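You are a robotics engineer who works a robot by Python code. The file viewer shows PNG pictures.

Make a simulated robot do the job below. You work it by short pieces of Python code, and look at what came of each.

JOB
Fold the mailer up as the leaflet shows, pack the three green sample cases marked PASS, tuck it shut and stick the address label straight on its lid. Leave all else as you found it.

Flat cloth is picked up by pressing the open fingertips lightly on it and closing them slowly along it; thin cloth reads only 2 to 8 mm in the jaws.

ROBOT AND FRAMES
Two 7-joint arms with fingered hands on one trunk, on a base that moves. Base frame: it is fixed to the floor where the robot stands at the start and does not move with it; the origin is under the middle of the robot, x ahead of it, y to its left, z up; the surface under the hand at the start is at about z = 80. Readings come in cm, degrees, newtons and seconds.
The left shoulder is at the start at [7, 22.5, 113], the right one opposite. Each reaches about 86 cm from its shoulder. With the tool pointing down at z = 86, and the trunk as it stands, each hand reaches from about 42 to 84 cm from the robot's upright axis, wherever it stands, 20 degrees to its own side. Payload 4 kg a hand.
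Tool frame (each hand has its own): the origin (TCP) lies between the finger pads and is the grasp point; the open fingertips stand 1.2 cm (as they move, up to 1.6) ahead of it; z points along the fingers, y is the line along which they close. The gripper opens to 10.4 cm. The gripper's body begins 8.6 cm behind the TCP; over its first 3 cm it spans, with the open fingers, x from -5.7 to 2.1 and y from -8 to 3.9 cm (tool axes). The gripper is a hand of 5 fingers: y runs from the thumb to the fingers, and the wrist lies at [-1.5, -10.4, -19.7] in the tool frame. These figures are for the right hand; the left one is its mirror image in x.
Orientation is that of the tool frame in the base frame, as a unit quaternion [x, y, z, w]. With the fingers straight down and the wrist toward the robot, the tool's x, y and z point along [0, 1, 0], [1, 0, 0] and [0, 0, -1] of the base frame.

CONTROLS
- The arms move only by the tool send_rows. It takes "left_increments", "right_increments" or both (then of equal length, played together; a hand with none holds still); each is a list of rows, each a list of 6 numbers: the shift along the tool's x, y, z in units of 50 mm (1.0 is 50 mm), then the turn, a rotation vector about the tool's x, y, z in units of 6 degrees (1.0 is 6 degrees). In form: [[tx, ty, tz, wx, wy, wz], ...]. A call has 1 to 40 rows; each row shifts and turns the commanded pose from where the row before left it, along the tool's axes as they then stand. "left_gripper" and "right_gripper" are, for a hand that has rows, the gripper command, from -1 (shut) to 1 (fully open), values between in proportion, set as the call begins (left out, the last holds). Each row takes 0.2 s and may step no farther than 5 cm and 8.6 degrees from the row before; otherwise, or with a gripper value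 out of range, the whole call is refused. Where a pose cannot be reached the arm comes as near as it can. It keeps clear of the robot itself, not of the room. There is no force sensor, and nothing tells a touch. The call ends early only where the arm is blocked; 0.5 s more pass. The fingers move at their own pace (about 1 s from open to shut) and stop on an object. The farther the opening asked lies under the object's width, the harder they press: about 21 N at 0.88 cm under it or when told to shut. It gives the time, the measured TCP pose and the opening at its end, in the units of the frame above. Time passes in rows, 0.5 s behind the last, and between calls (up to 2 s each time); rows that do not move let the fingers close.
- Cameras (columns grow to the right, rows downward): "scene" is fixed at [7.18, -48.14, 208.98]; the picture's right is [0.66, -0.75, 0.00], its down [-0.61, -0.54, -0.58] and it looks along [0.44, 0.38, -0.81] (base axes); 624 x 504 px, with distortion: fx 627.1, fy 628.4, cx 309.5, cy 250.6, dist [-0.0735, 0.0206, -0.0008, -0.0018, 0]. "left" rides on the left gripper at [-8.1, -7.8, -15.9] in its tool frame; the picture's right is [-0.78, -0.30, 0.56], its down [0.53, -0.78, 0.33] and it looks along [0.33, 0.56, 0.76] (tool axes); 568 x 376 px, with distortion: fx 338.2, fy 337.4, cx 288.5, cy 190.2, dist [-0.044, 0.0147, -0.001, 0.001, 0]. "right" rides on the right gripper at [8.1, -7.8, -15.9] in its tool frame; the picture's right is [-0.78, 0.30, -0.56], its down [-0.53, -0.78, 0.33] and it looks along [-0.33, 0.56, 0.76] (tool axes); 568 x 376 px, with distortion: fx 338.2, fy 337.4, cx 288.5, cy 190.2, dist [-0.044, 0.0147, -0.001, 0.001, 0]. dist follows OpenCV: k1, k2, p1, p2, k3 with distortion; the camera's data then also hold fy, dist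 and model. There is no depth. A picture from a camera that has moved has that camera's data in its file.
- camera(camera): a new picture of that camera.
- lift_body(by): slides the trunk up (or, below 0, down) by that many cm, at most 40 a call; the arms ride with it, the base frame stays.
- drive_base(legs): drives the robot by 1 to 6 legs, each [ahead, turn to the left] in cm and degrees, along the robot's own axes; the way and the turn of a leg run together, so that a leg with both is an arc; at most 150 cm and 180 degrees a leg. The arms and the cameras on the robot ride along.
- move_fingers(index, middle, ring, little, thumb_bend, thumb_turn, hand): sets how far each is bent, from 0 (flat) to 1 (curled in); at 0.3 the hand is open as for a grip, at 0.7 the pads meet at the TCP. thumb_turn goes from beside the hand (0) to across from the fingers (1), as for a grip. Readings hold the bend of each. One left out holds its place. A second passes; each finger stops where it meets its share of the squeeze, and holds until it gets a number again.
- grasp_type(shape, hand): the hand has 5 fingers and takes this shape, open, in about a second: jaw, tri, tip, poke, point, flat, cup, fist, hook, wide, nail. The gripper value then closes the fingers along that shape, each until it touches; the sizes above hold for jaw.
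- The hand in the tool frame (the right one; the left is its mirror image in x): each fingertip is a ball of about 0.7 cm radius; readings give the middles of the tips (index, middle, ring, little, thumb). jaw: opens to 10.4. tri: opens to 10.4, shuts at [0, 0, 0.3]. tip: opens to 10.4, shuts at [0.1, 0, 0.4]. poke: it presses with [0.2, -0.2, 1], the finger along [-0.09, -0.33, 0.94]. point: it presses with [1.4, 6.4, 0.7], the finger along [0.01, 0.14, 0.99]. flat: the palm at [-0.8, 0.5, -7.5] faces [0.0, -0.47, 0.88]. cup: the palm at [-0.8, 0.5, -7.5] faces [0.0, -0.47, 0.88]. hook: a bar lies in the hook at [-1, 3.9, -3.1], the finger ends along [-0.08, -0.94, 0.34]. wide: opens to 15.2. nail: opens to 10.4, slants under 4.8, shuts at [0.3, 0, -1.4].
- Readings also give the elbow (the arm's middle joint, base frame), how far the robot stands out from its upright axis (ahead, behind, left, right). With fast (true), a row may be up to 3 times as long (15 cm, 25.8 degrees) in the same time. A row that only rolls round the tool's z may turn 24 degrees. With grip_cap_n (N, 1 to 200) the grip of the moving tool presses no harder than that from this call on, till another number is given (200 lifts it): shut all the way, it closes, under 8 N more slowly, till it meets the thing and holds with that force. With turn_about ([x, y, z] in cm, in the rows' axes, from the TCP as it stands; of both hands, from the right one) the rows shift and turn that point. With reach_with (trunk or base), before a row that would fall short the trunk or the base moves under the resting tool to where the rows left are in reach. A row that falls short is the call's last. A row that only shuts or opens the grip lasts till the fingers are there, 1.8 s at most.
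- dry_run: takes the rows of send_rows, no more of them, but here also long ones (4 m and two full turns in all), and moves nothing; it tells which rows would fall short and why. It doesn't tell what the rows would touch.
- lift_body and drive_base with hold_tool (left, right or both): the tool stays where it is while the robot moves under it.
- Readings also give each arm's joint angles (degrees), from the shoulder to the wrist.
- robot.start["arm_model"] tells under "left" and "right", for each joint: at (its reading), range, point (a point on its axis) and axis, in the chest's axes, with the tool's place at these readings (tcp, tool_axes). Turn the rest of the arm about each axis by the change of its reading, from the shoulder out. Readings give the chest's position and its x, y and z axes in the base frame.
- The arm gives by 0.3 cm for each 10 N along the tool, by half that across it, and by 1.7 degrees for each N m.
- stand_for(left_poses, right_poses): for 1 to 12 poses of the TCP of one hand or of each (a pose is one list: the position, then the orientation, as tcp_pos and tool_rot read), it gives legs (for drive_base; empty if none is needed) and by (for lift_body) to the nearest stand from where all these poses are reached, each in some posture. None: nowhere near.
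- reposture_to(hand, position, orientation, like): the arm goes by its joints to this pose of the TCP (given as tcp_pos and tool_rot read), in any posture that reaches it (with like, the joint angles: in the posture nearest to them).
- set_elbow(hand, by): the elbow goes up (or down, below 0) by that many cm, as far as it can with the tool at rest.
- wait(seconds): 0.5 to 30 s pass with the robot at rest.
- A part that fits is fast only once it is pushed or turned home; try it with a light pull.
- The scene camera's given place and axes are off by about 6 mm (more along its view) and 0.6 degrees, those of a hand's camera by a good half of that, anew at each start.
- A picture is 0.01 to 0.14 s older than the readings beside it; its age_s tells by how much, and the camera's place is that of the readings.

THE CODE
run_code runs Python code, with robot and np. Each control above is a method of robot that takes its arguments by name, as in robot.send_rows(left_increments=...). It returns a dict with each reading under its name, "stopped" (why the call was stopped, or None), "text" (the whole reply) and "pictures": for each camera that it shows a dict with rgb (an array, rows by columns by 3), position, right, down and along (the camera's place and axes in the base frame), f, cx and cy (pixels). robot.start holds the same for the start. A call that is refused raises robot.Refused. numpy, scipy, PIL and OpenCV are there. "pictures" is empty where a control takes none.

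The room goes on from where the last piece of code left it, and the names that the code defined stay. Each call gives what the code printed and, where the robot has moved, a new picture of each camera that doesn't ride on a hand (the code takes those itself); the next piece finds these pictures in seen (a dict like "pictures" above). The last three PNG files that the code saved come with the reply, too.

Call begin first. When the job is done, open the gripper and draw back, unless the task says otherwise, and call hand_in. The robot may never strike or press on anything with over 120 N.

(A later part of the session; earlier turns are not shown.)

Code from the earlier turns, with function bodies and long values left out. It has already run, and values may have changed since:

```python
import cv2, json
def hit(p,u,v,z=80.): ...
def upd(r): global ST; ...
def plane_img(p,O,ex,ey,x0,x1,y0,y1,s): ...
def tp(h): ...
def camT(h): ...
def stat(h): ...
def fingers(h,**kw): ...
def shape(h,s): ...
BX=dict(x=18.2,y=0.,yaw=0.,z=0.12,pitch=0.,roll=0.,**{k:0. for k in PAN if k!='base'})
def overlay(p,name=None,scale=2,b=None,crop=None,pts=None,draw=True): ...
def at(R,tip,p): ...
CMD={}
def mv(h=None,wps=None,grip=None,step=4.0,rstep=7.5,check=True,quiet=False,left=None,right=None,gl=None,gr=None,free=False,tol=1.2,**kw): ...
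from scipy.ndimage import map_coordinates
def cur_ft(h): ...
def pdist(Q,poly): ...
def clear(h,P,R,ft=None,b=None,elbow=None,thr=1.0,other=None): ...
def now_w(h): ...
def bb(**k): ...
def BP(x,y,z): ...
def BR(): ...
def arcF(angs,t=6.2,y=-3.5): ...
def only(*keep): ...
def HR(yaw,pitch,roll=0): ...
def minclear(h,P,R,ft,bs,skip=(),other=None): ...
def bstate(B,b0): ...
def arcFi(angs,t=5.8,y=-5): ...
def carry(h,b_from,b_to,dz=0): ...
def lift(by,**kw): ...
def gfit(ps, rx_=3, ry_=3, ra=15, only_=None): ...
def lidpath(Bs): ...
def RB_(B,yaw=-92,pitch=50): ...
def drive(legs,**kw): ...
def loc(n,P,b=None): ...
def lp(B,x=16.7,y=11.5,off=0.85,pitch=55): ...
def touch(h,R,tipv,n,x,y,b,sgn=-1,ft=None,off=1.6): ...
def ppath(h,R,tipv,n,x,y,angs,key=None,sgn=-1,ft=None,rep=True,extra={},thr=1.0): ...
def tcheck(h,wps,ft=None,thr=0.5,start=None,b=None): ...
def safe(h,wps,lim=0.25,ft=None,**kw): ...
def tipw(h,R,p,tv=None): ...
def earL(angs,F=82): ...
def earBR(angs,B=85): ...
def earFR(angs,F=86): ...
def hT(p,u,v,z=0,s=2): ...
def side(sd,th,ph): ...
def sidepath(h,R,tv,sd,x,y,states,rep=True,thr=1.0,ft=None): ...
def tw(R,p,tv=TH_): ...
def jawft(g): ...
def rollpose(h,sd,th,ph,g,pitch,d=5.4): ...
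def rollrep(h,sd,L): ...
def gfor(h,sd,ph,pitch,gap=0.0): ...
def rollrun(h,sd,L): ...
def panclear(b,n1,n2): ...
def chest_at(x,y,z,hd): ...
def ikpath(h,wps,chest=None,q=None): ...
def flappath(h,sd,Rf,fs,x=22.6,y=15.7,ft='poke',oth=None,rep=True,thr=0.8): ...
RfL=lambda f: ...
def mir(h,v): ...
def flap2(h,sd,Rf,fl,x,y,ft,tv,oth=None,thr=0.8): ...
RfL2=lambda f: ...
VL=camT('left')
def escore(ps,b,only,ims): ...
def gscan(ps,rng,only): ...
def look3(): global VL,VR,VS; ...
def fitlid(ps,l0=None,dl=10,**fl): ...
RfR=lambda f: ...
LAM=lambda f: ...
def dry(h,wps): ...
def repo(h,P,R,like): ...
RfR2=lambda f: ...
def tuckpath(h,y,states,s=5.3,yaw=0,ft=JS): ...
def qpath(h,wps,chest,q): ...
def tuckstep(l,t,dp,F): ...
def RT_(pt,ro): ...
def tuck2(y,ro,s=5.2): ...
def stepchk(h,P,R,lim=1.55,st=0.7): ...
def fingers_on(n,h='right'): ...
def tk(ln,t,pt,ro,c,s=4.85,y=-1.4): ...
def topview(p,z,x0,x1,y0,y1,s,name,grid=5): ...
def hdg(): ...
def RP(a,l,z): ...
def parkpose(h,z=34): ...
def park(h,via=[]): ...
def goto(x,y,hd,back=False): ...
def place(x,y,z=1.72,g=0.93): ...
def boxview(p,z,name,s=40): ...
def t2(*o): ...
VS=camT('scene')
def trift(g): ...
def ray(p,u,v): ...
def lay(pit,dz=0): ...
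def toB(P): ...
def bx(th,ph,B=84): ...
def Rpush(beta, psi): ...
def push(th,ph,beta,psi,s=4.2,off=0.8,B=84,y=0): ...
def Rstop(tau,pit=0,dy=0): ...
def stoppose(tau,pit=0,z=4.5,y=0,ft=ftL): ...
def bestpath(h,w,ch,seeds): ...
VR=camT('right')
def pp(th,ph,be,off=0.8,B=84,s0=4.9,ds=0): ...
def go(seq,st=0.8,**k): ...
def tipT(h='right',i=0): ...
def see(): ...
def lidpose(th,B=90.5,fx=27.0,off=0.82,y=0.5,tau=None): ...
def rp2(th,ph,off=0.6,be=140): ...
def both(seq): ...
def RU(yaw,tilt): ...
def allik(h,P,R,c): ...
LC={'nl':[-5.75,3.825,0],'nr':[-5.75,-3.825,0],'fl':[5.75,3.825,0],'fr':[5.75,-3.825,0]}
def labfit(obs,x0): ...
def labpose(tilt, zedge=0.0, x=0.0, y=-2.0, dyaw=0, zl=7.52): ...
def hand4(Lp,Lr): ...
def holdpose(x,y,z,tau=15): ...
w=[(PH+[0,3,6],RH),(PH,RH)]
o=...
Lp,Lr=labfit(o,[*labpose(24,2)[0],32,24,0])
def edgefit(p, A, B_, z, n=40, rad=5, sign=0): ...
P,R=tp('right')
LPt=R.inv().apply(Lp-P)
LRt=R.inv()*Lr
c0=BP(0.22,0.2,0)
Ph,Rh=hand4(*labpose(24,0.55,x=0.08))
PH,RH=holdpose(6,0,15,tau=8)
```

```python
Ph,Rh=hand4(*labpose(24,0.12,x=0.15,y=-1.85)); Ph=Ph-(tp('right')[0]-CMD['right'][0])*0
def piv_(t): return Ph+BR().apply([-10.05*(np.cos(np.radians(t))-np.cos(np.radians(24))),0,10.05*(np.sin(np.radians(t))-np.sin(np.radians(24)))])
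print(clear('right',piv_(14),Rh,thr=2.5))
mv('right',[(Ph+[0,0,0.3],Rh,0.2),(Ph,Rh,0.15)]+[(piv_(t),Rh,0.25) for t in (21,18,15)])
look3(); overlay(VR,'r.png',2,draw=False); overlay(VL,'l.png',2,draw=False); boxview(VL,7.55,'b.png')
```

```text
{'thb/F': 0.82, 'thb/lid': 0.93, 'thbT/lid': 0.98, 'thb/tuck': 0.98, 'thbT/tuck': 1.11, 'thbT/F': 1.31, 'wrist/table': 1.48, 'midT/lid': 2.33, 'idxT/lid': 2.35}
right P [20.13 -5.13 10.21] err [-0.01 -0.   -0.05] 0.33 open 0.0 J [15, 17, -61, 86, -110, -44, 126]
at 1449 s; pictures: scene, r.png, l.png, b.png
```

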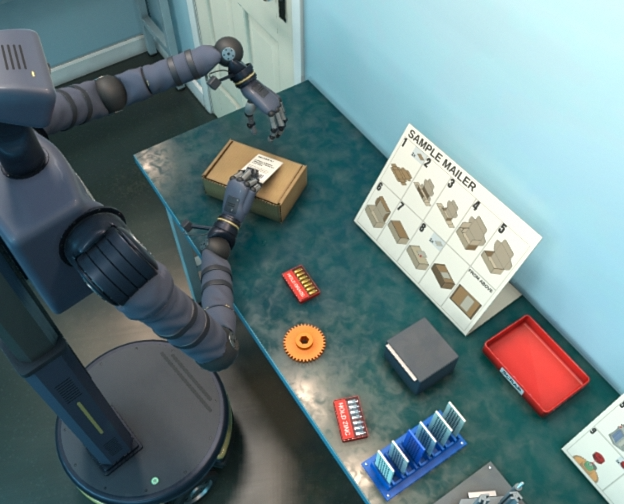

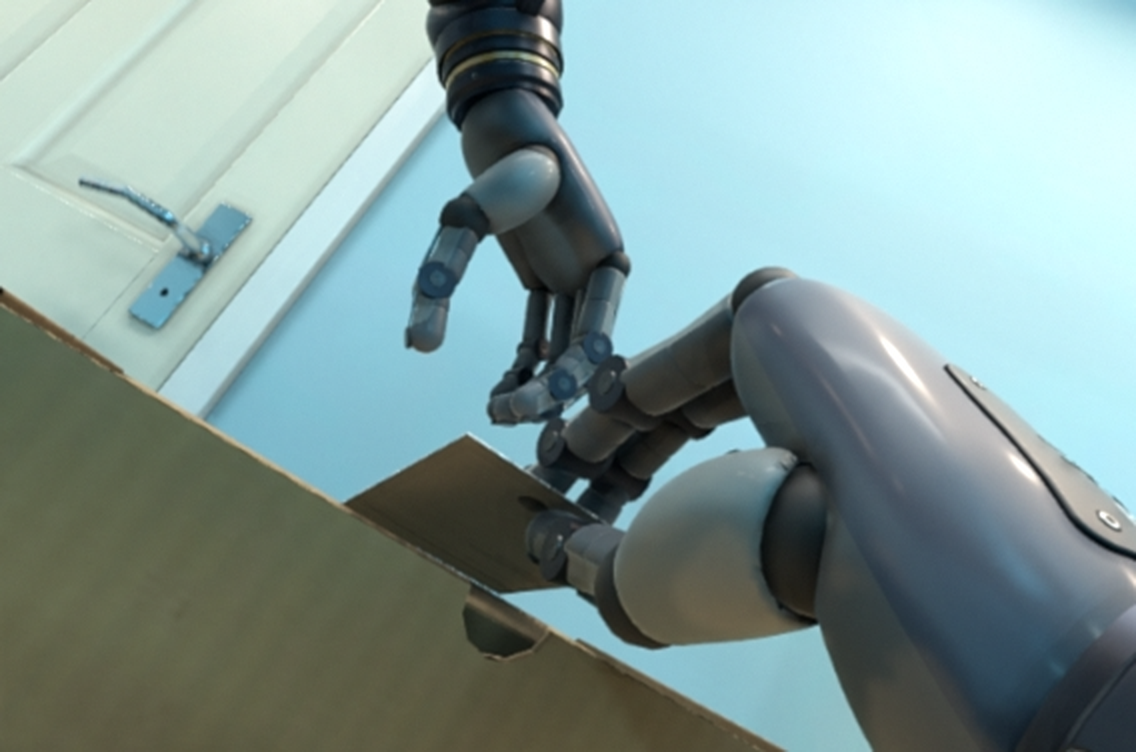

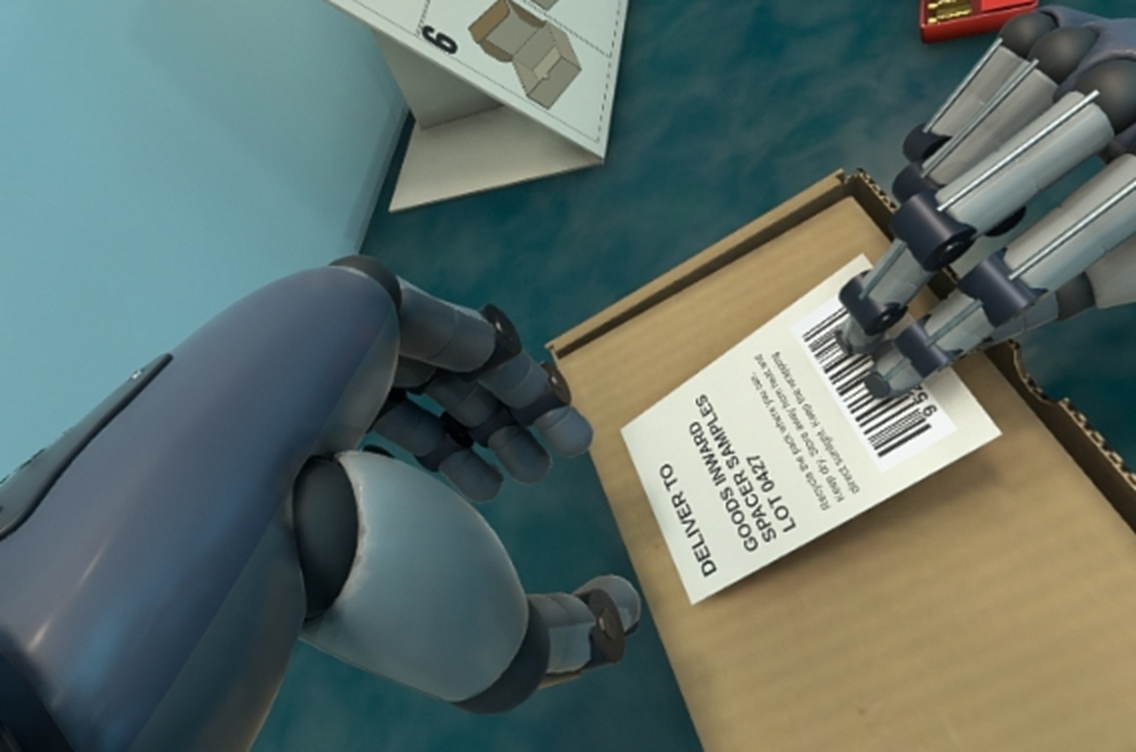

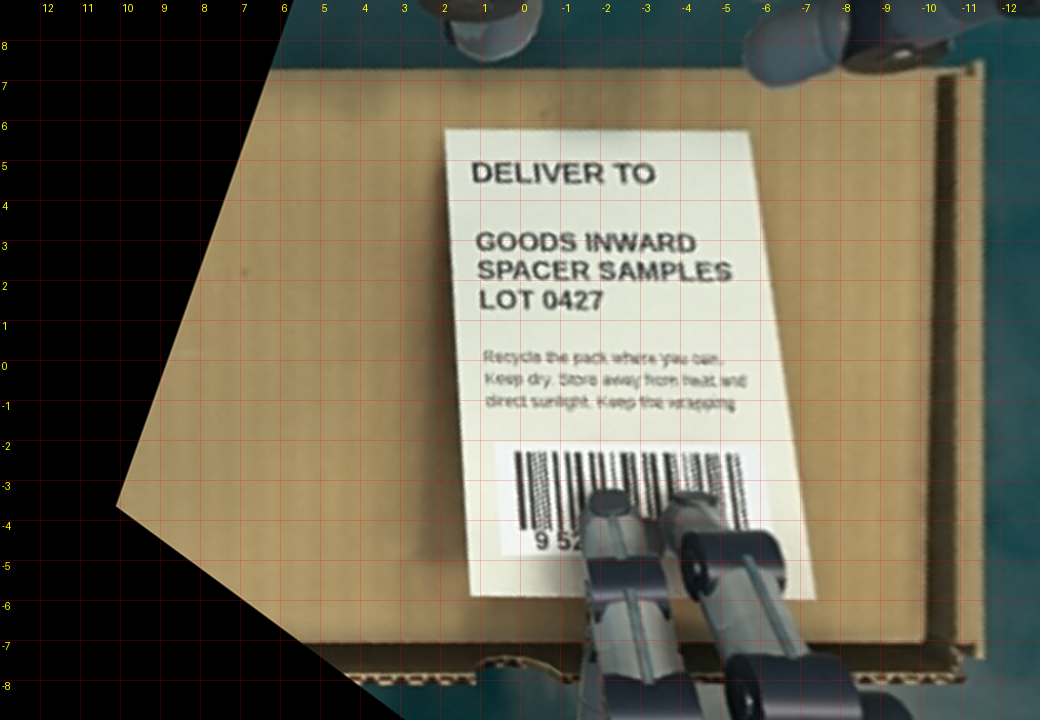

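```python
ftH=cur_ft('left'); print(ftH)
nrm=BR().apply([np.sin(np.radians(15)),0,np.cos(np.radians(15))]); E0=BP(5.78,-1.9,7.57)
best=None
for pit in np.arange(-6,6,0.25):
    R=Rstop(9,pit); t=R.apply(mir('left',ftH))@nrm; e=abs(t[0]-t[4])
    if best is None or e<best[0]: best=(e,R,pit,t)
e,RH,pit,t=best; print(pit,t.round(2))
Q=BP(4.1,-1.9,7.57+1.68*np.tan(np.radians(15)))+0.7*nrm
PH=at(RH,mir('left',(ftH[0]+ftH[4])/2),Q)
print([ (toB(PH+RH.apply(mir('left',f)))).round(2).tolist() for f in ftH], clear('left',PH,RH,thr=2,other=now_w('right')))
mv('left',[(PH+[0,0,2],RH,1.5),(PH+[0,0,0.5],RH,0.5)],free=True)
mv('left',[(PH+[0,0,-0.05],RH,0.12)])
print([round(float((tipT('left',i)-E0)@nrm),2) for i in (0,1,4)])
look3(); overlay(VR,'r.png',2,draw=False); overlay(VL,'l.png',2,draw=False); boxview(VL,7.55,'b.png')
```

```text
[[ 0.69  2.49  0.45]
 [-1.08  2.47  0.38]
 [-2.68  2.58  0.06]
 [-4.28  2.74 -1.2 ]
 [ 0.02 -2.57  0.34]]
2.0 [-0.43 -0.18  0.31  1.74 -0.43]
[[3.96, -4.43, 8.78], [5.71, -4.41, 8.57], [7.35, -4.51, 8.64], [9.12, -4.62, 9.64], [4.61, 0.63, 8.61]] {'midT/lid': 0.3, 'rngT/B': 0.34, 'thbT/lid': 0.34, 'rngT/lid': 0.34, 'idxT/lid': 0.54, 'midT/B': 1.14, 'mid/lid': 1.27, 'rng/B': 1.55, 'rng/lid': 1.55, 'mid/B': 1.72, 'idx/lid': 1.78, 'litT/B': 1.99, 'litT/lid': 1.99}
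left P [27.63 -0.45  9.74] err [-0.02 -0.1   0.21] 0.13 open 3.59 J [54, 19, -47, 61, 79, -72, -42]
left P [27.51 -0.27  9.25] err [-0.14  0.08  0.27] 0.04 open 3.62 J [54, 19, -47, 61, 79, -72, -42]
[0.89, 1.14, 0.89]
at 1452 s; pictures: scene, r.png, l.png, b.png
```

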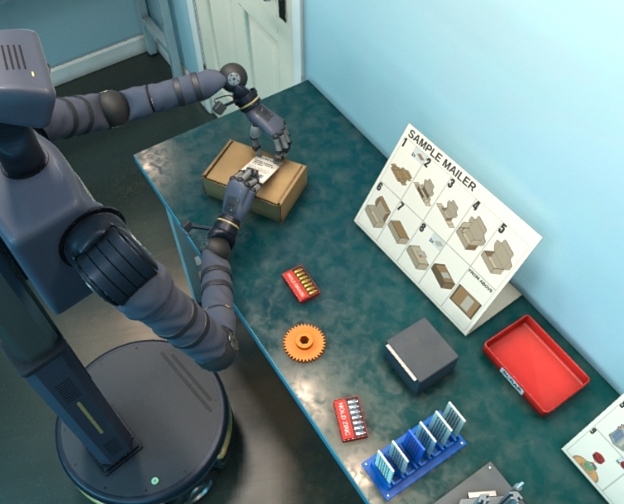

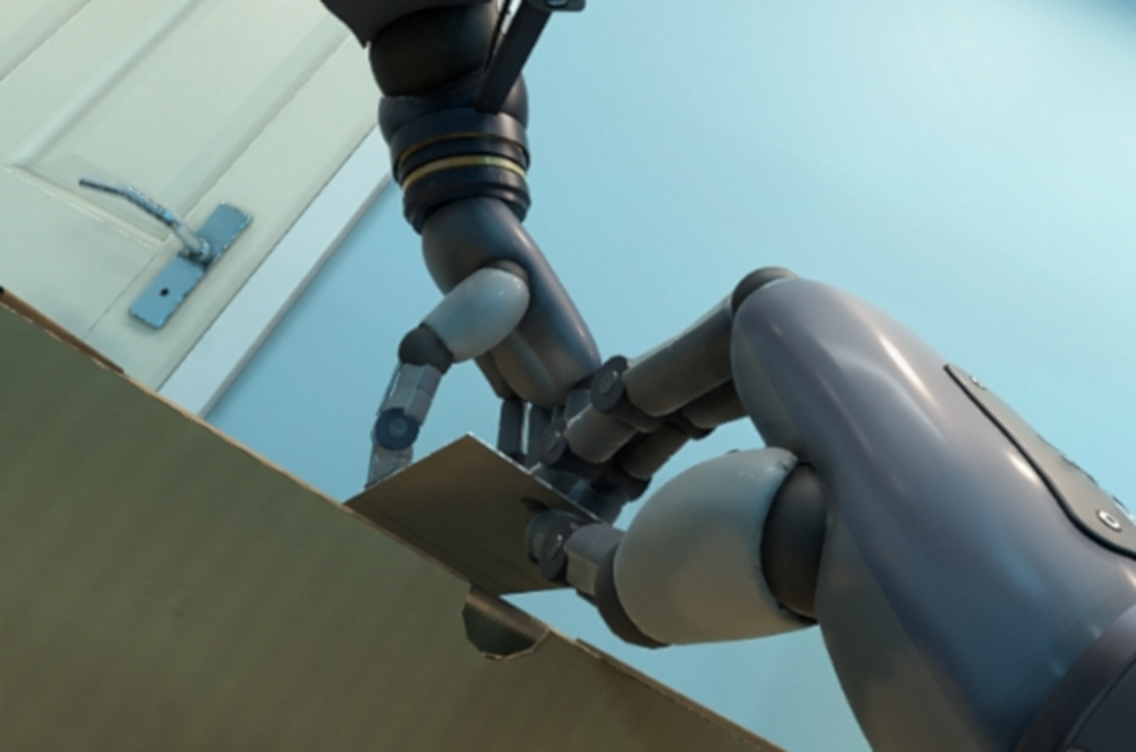

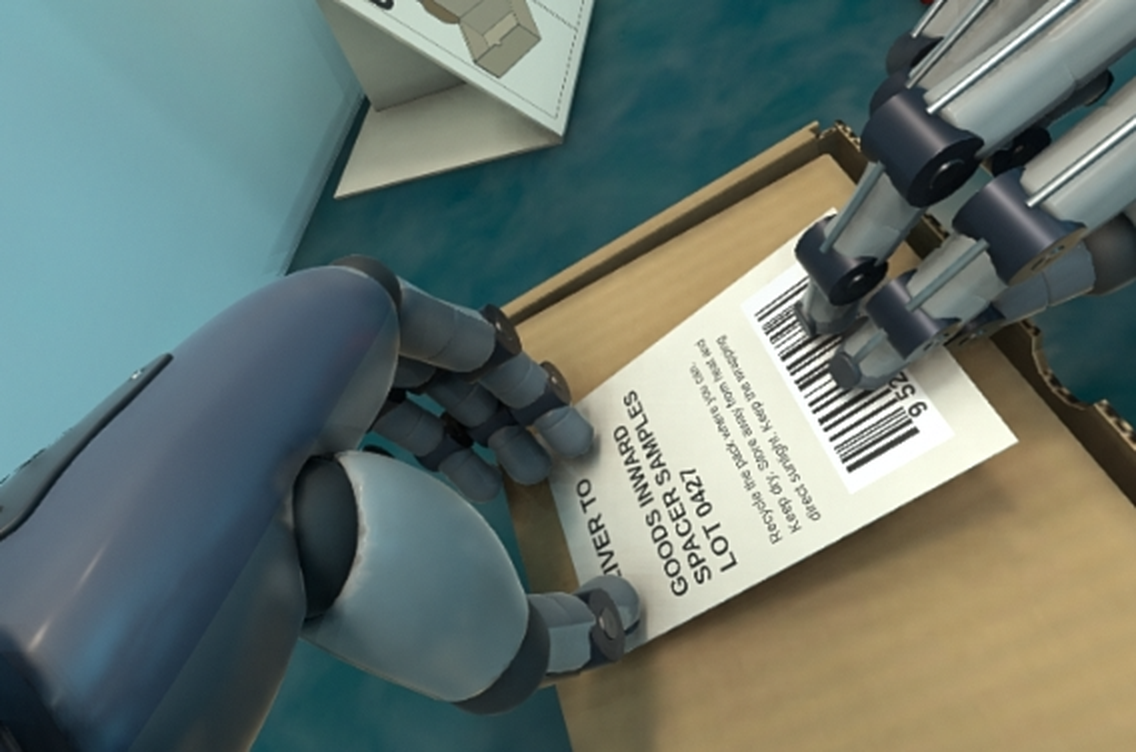

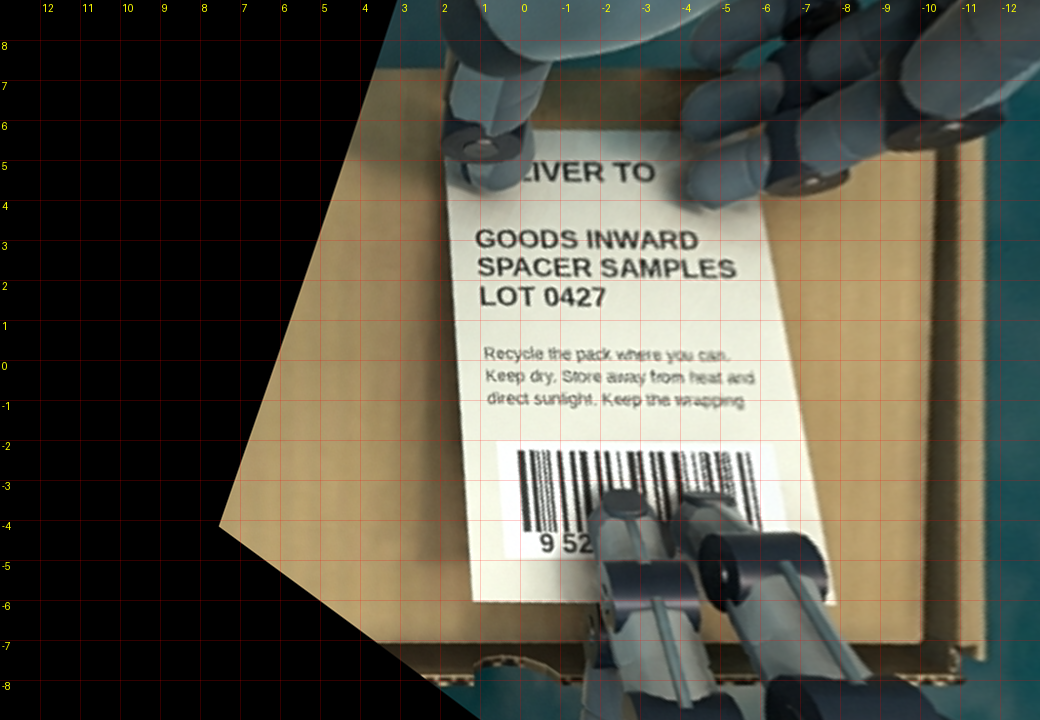

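```python
P,R=CMD['left']
mv('left',[(P+[0,0,-0.28],R,0.1)])
print([round(float((tipT('left',i)-E0)@nrm),2) for i in (0,1,4)])
VL=camT('left'); boxview(VL,7.55,'b0.png')
fingers('right',index=0.58,middle=0.58); upd(robot.wait(seconds=0.7)); print(cur_ft('right')[[0,1,4]])
look3(); overlay(VR,'r.png',2,draw=False); boxview(VL,7.55,'b.png')
```

```text
left P [27.77 -0.27  9.1 ] err [0.12 0.08 0.4 ] 0.36 open 3.53 J [54, 19, -47, 60, 78, -72, -43]
[0.79, 1.04, 0.82]
[[ 0.93  1.88  0.4 ]
 [-0.79  2.1   0.37]
 [ 0.02 -0.75  0.31]]
at 1455 s; pictures: scene, b0.png, r.png, b.png
```

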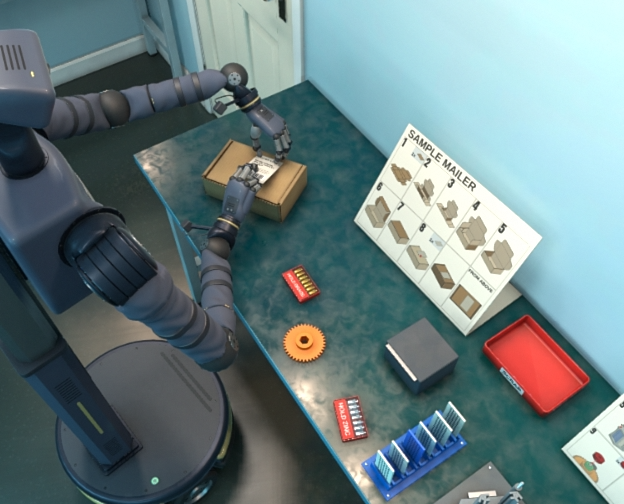

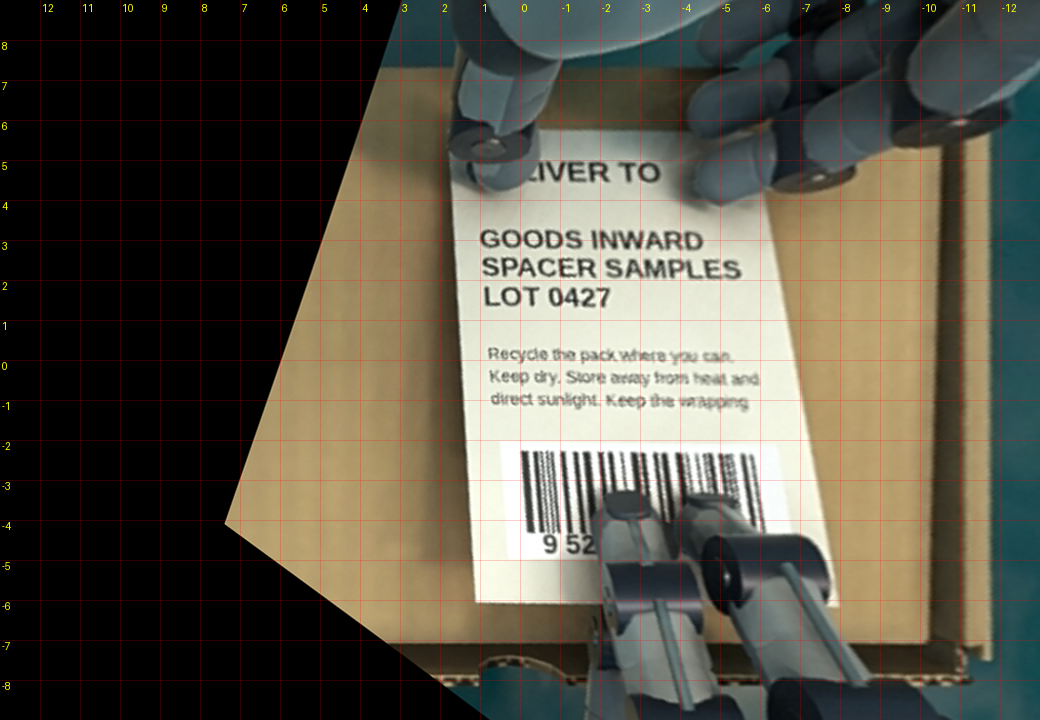

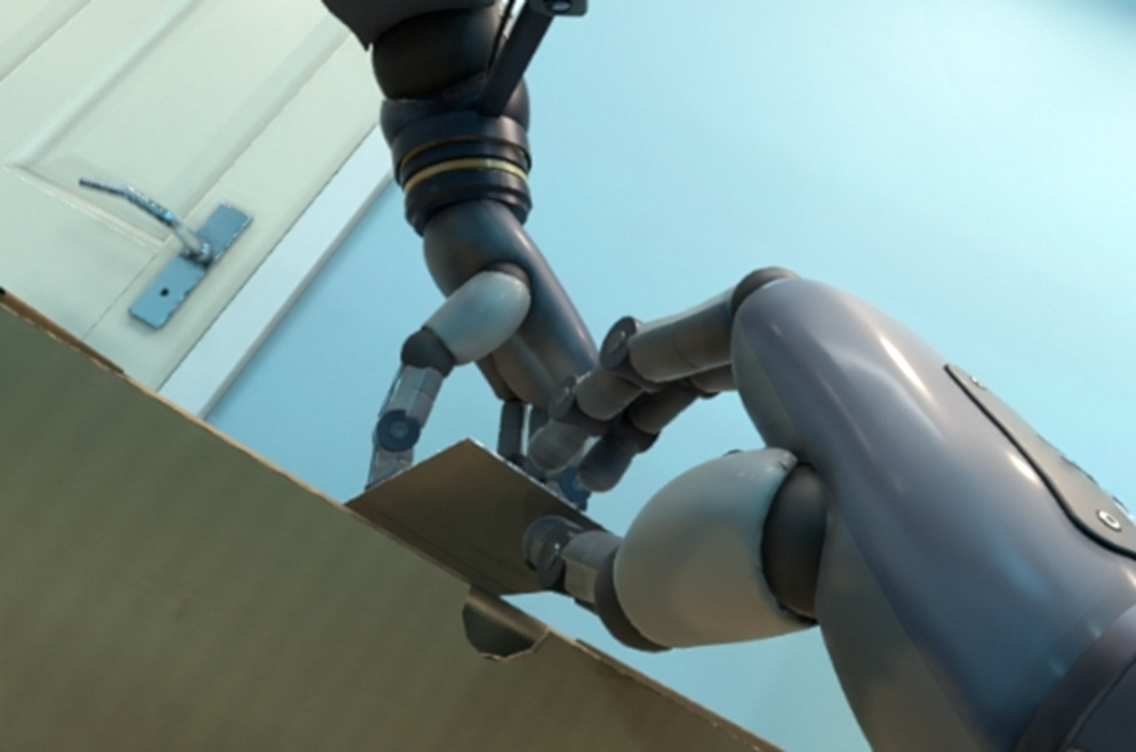

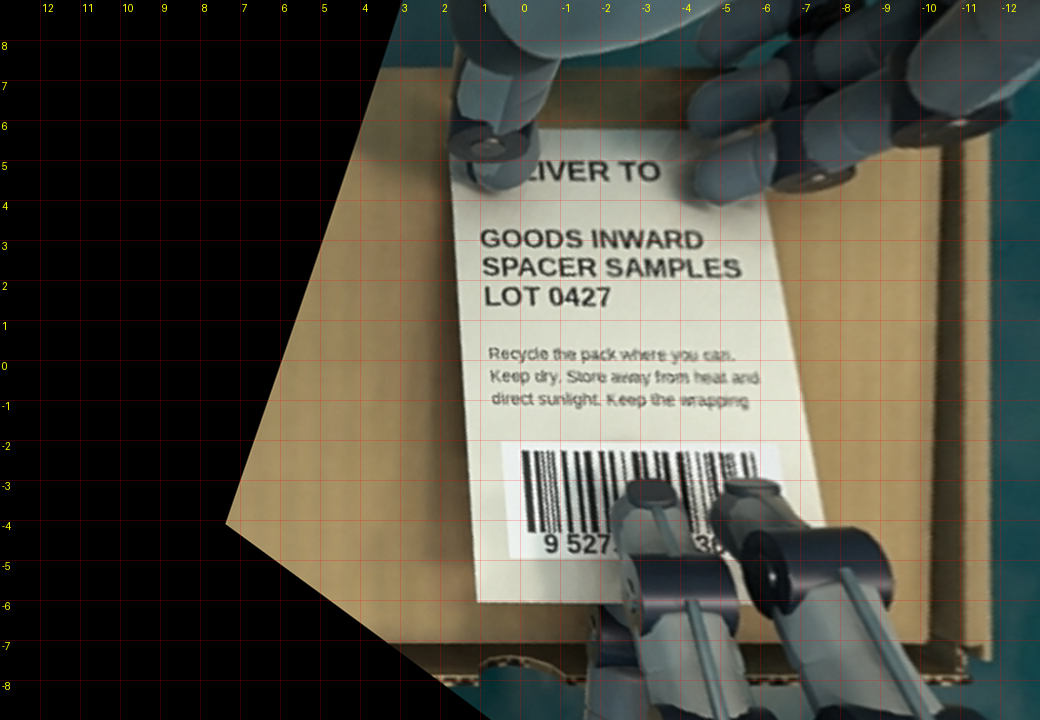

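```python
P,R=CMD['right']; ex=BR().apply([1,0,0]); ey=BR().apply([0,1,0])
w=[(P-1.2*ex+[0,0,-0.1],R,0.2),(P-3*ex+[0,0,-0.1],R,0.3)]
print(tcheck('right',w,thr=2))
mv('right',w); upd(robot.wait(seconds=0.5)); stat('left')
look3(); overlay(VR,'r.png',2,draw=False); overlay(VL,'l.png',2,draw=False); boxview(VL,7.5,'b.png')
```

```text
{'thbT/F': (1.14, 1, 1.0), 'thb/F': (1.21, 0, 1.0), 'thbT/lid': (1.25, 0, 1.0), 'thbT/tuck': (1.29, 1, 1.0), 'thb/lid': (1.41, 0, 1.0), 'thb/tuck': (1.41, 0, 1.0), 'wrist/table': (1.55, 0, 1.0)}
right P [17.45 -6.83 10.  ] err [-0.12 -0.15 -0.16] 0.18 open 1.54 J [12, 20, -62, 91, -110, -46, 125]
left P [27.67 -0.28  8.88] open 3.65 bend [0.56, 0.56, 0.56, 0.56, 0.56, 1.0] J [54, 19, -47, 60, 79, -71, -43]
at 1459 s; pictures: scene, r.png, l.png, b.png
```

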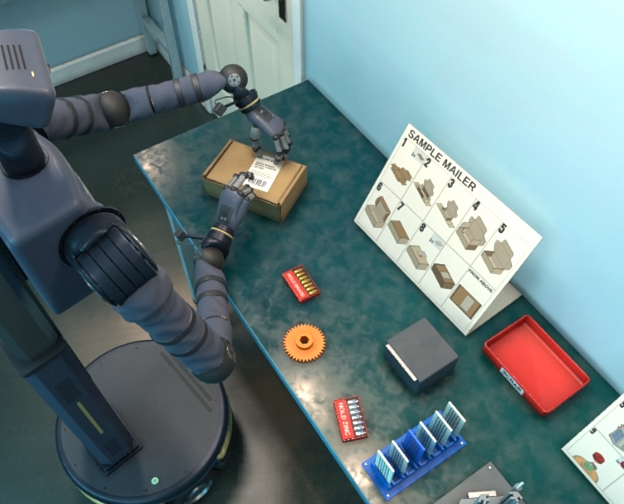

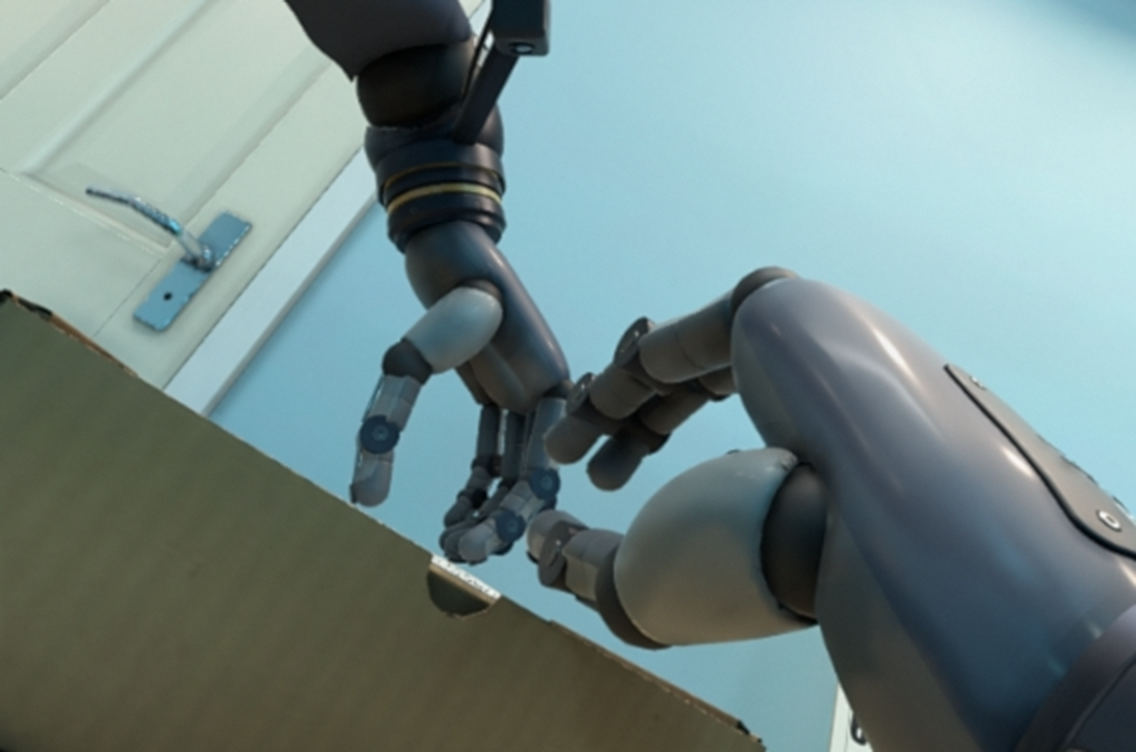

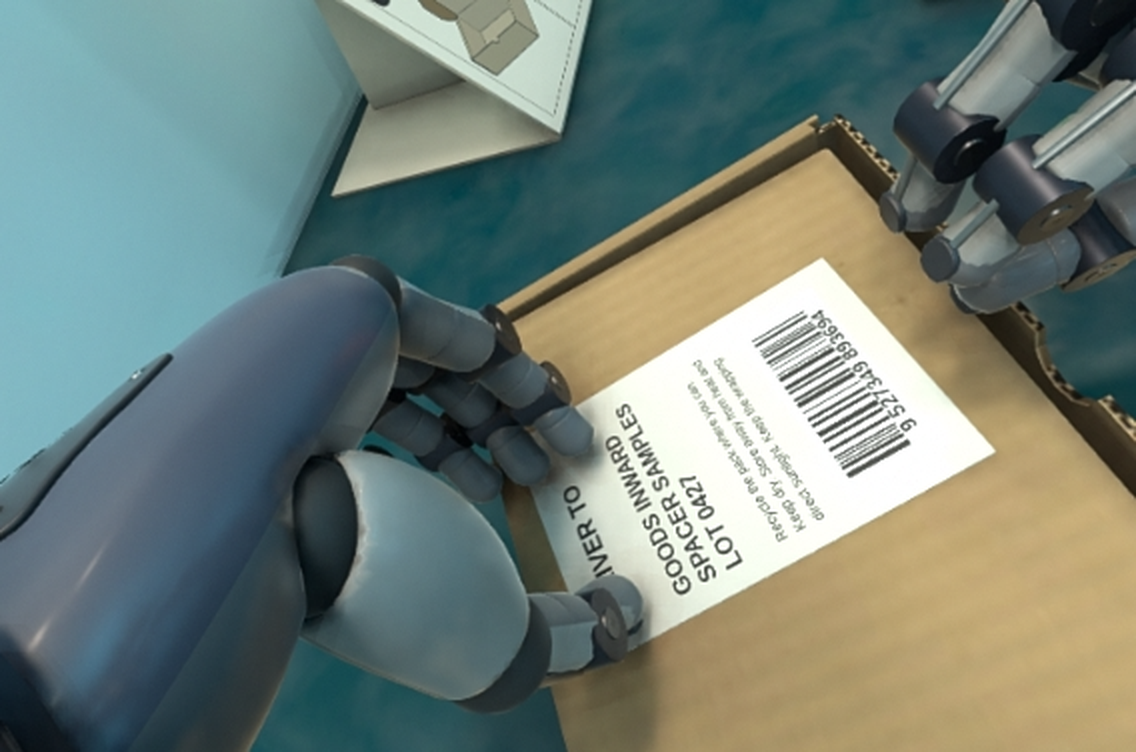

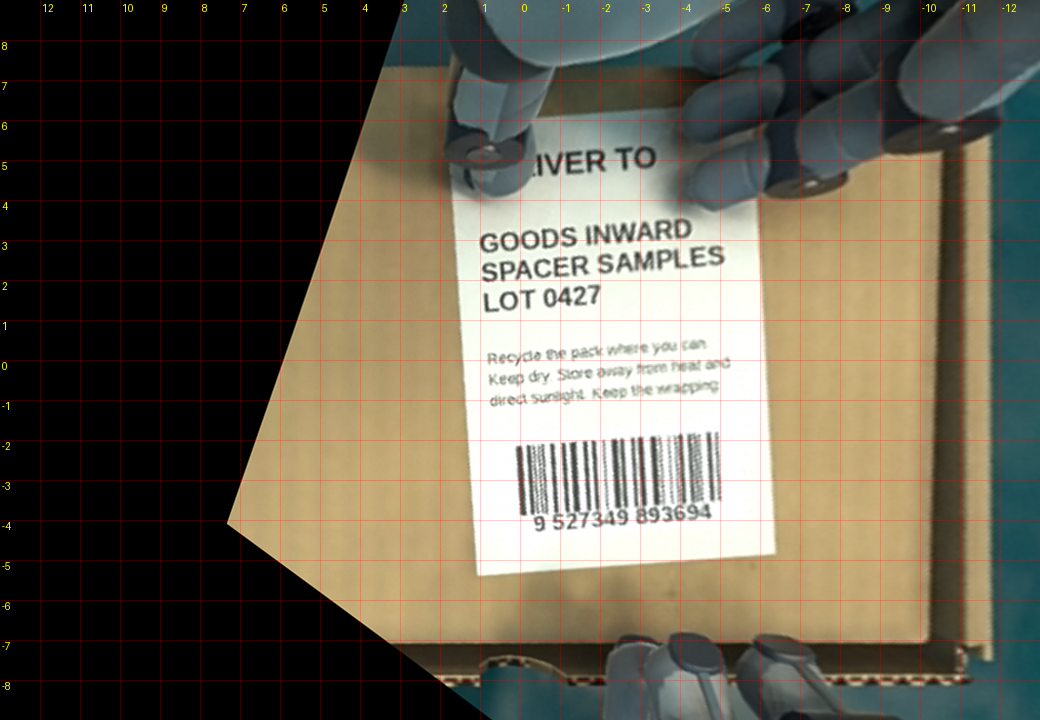

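```python
P,R=CMD['left']
mv('left',[(P+[0,0,1.5],R,0.5)],free=True)
PH,RH=holdpose(5,2,16,tau=5); safe('left',[(PH,RH,2)])
def measure(p,name='b.png',z=7.48,s=40):
    im=plane_img(p,BP(0,0,z),BR().apply([1,0,0]),BR().apply([0,1,0]),-9,9,-13,13,s)
    boxview(p,z,name)
    f=im.astype(np.float32); m=((f[...,2]>0.80*f[...,0])&(f[...,2]>135)&(f[...,0]>135)).astype(np.uint8)
    m=cv2.morphologyEx(m,cv2.MORPH_CLOSE,np.ones((25,25),np.uint8)); m=cv2.morphologyEx(m,cv2.MORPH_OPEN,np.ones((15,15),np.uint8))
    cs_=max(cv2.findContours(m,cv2.RETR_EXTERNAL,cv2.CHAIN_APPROX_NONE)[0],key=cv2.contourArea)[:,0,:].astype(float)
    X=9-(cs_[:,1]+.5)/s; Y=13-(cs_[:,0]+.5)/s; W=np.c_[X,Y]
    (cx,cy),(a,b_),an=cv2.minAreaRect(W.astype(np.float32)); print('rect c',round(cx,2),round(cy,2),'size',round(a,2),round(b_,2),'yaw',round((an+45)%90-45,2))
    return W
measure(camT('left'))
VL=camT('left'); overlay(VL,'l.png',2,draw=False)
```

```text
left P [27.44 -0.22 10.36] err [-0.2   0.13  0.16] 0.04 open 3.71 J [54, 19, -46, 62, 79, -72, -41]
left P [25.89  3.08 16.39] err [-0.02 -0.11  0.03] 0.29 open 3.71 J [57, 27, -46, 74, 79, -77, -34]
rect c 0.49 -2.43 size 11.52 7.75 yaw 3.62
at 1461 s; pictures: scene, b.png, l.png
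```

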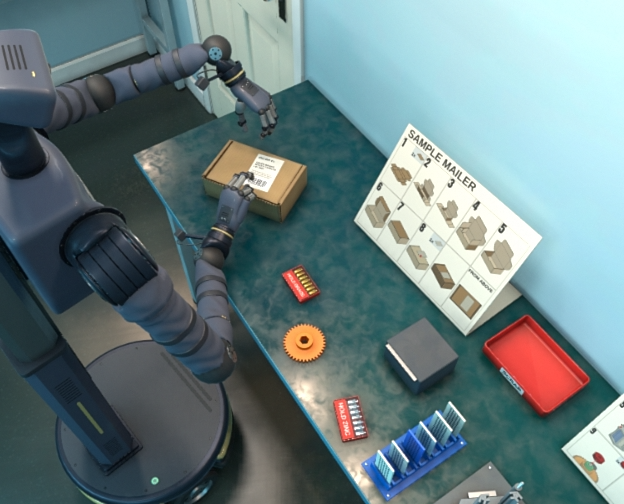

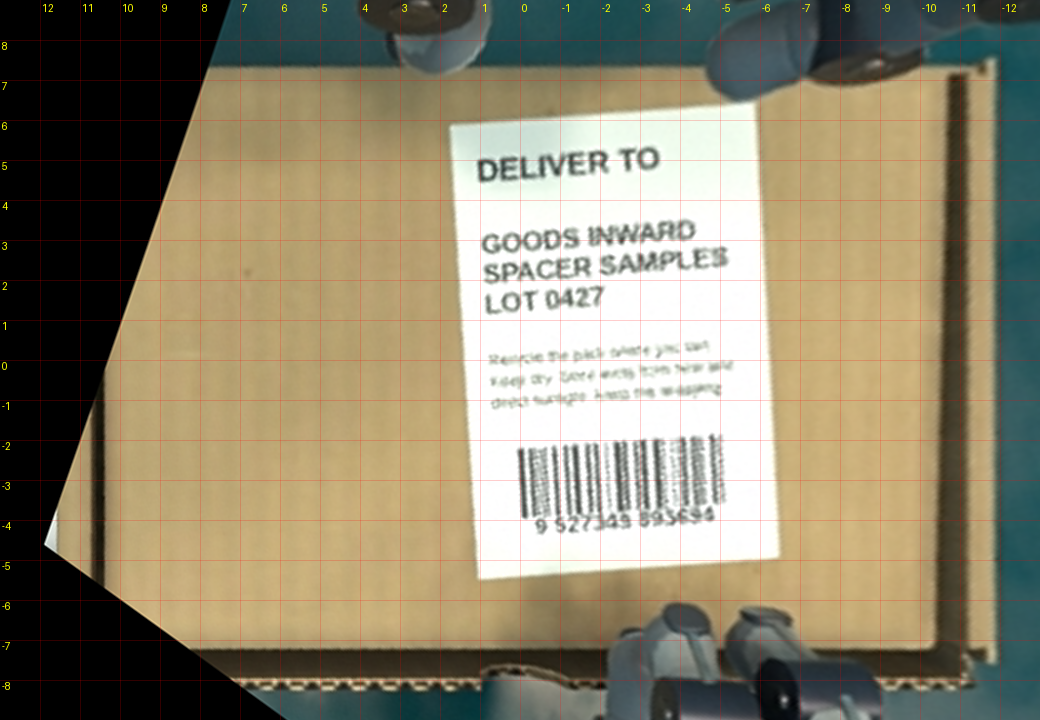

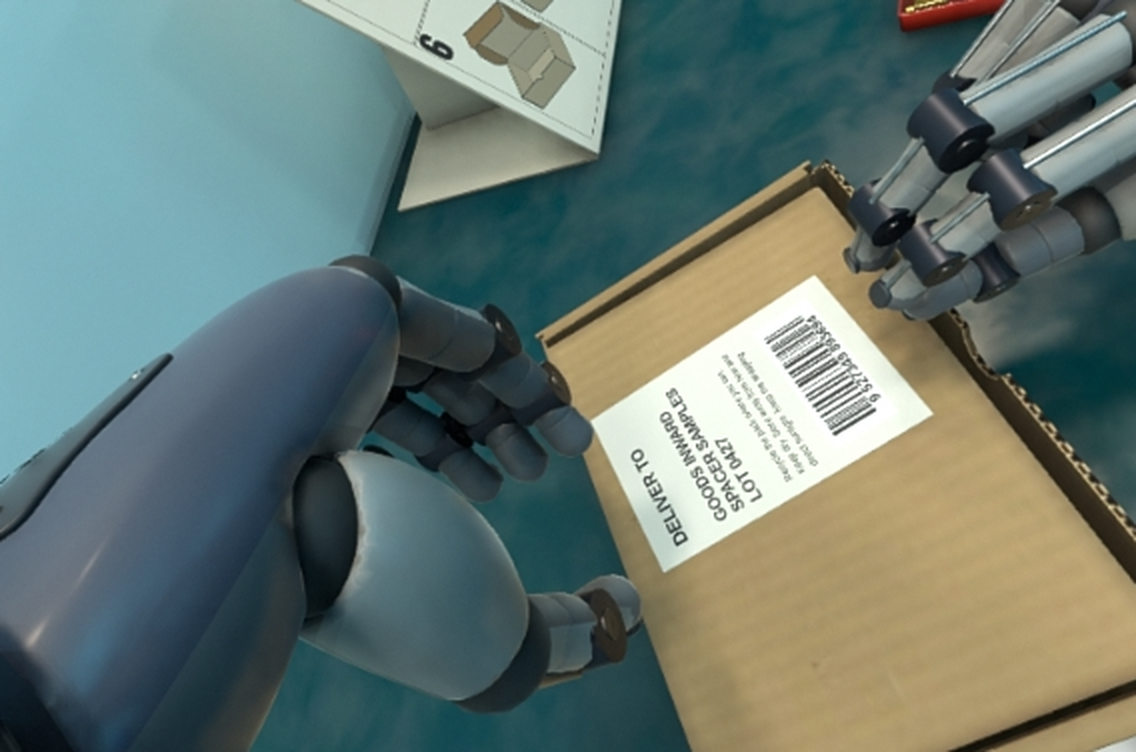

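```python
P,R=CMD['right']
safe('right',[(P-1*ex+[0,0,4],R,1.5),(BP(-7,-10,17),BR()*HR(20,35))])
shape('right','jaw'); upd(robot.wait(seconds=1.5)); shape('right','poke'); upd(robot.wait(seconds=2)); print(cur_ft('right'))
PH,RH=holdpose(2.0,6.8,8.25,tau=0)
safe('left',[(PH+[0,0,2],RH,2)])
mv('left',[(PH+[0,0,0.3],RH,0.5),(PH+[0,0,-0.2],RH,0.15)])
Rn=Rpush(105,45)
def nud(x,y,z): return at(Rn,cur_ft('right')[0],BP(x,y,z)),Rn
w=[nud(-4.3,-7.9,12),nud(-4.3,-7.9,8.7)+(1,)]
print(tcheck('right',w,thr=2),dry('right',w))
safe('right',w); print(toB(tipT()).round(2))
look3(); overlay(VR,'r.png',2,draw=False); overlay(VL,'l.png',2,draw=False); W=measure(VL)
```

```text
right P [ 21.64 -13.35  16.8 ] err [-0.16 -0.05 -0.2 ] 0.4 open 1.52 J [52, 49, -77, 116, 5, -27, 61]
[[ 0.2  -0.08  0.31]
 [-0.94 -0.43 -4.72]
 [-2.52 -0.64 -5.51]
 [-3.71 -0.78 -6.2 ]
 [ 0.6  -0.29 -4.15]]
left P [20.92  5.57 10.54] err [ 0.08 -0.16 -0.07] 0.29 open 3.71 J [45, 36, -46, 88, 75, -69, -35]
left P [20.95  5.81  8.56] err [0.12 0.08 0.15] 0.2 open 3.7 J [44, 36, -46, 87, 74, -68, -37]
{'idxT/lid': (0.6, 1, 1.0)} every row is in reach
right P [ 23.   -10.23   9.01] err [-0.18 -0.01 -0.02] 0.25 open 0.0 J [75, 37, -110, 89, 19, 9, 48]
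[-4.45 -7.82  8.68]
rect c 0.19 -2.29 size 11.03 7.64 yaw 1.8
at 1475 s; pictures: scene, r.png, l.png, b.png
```

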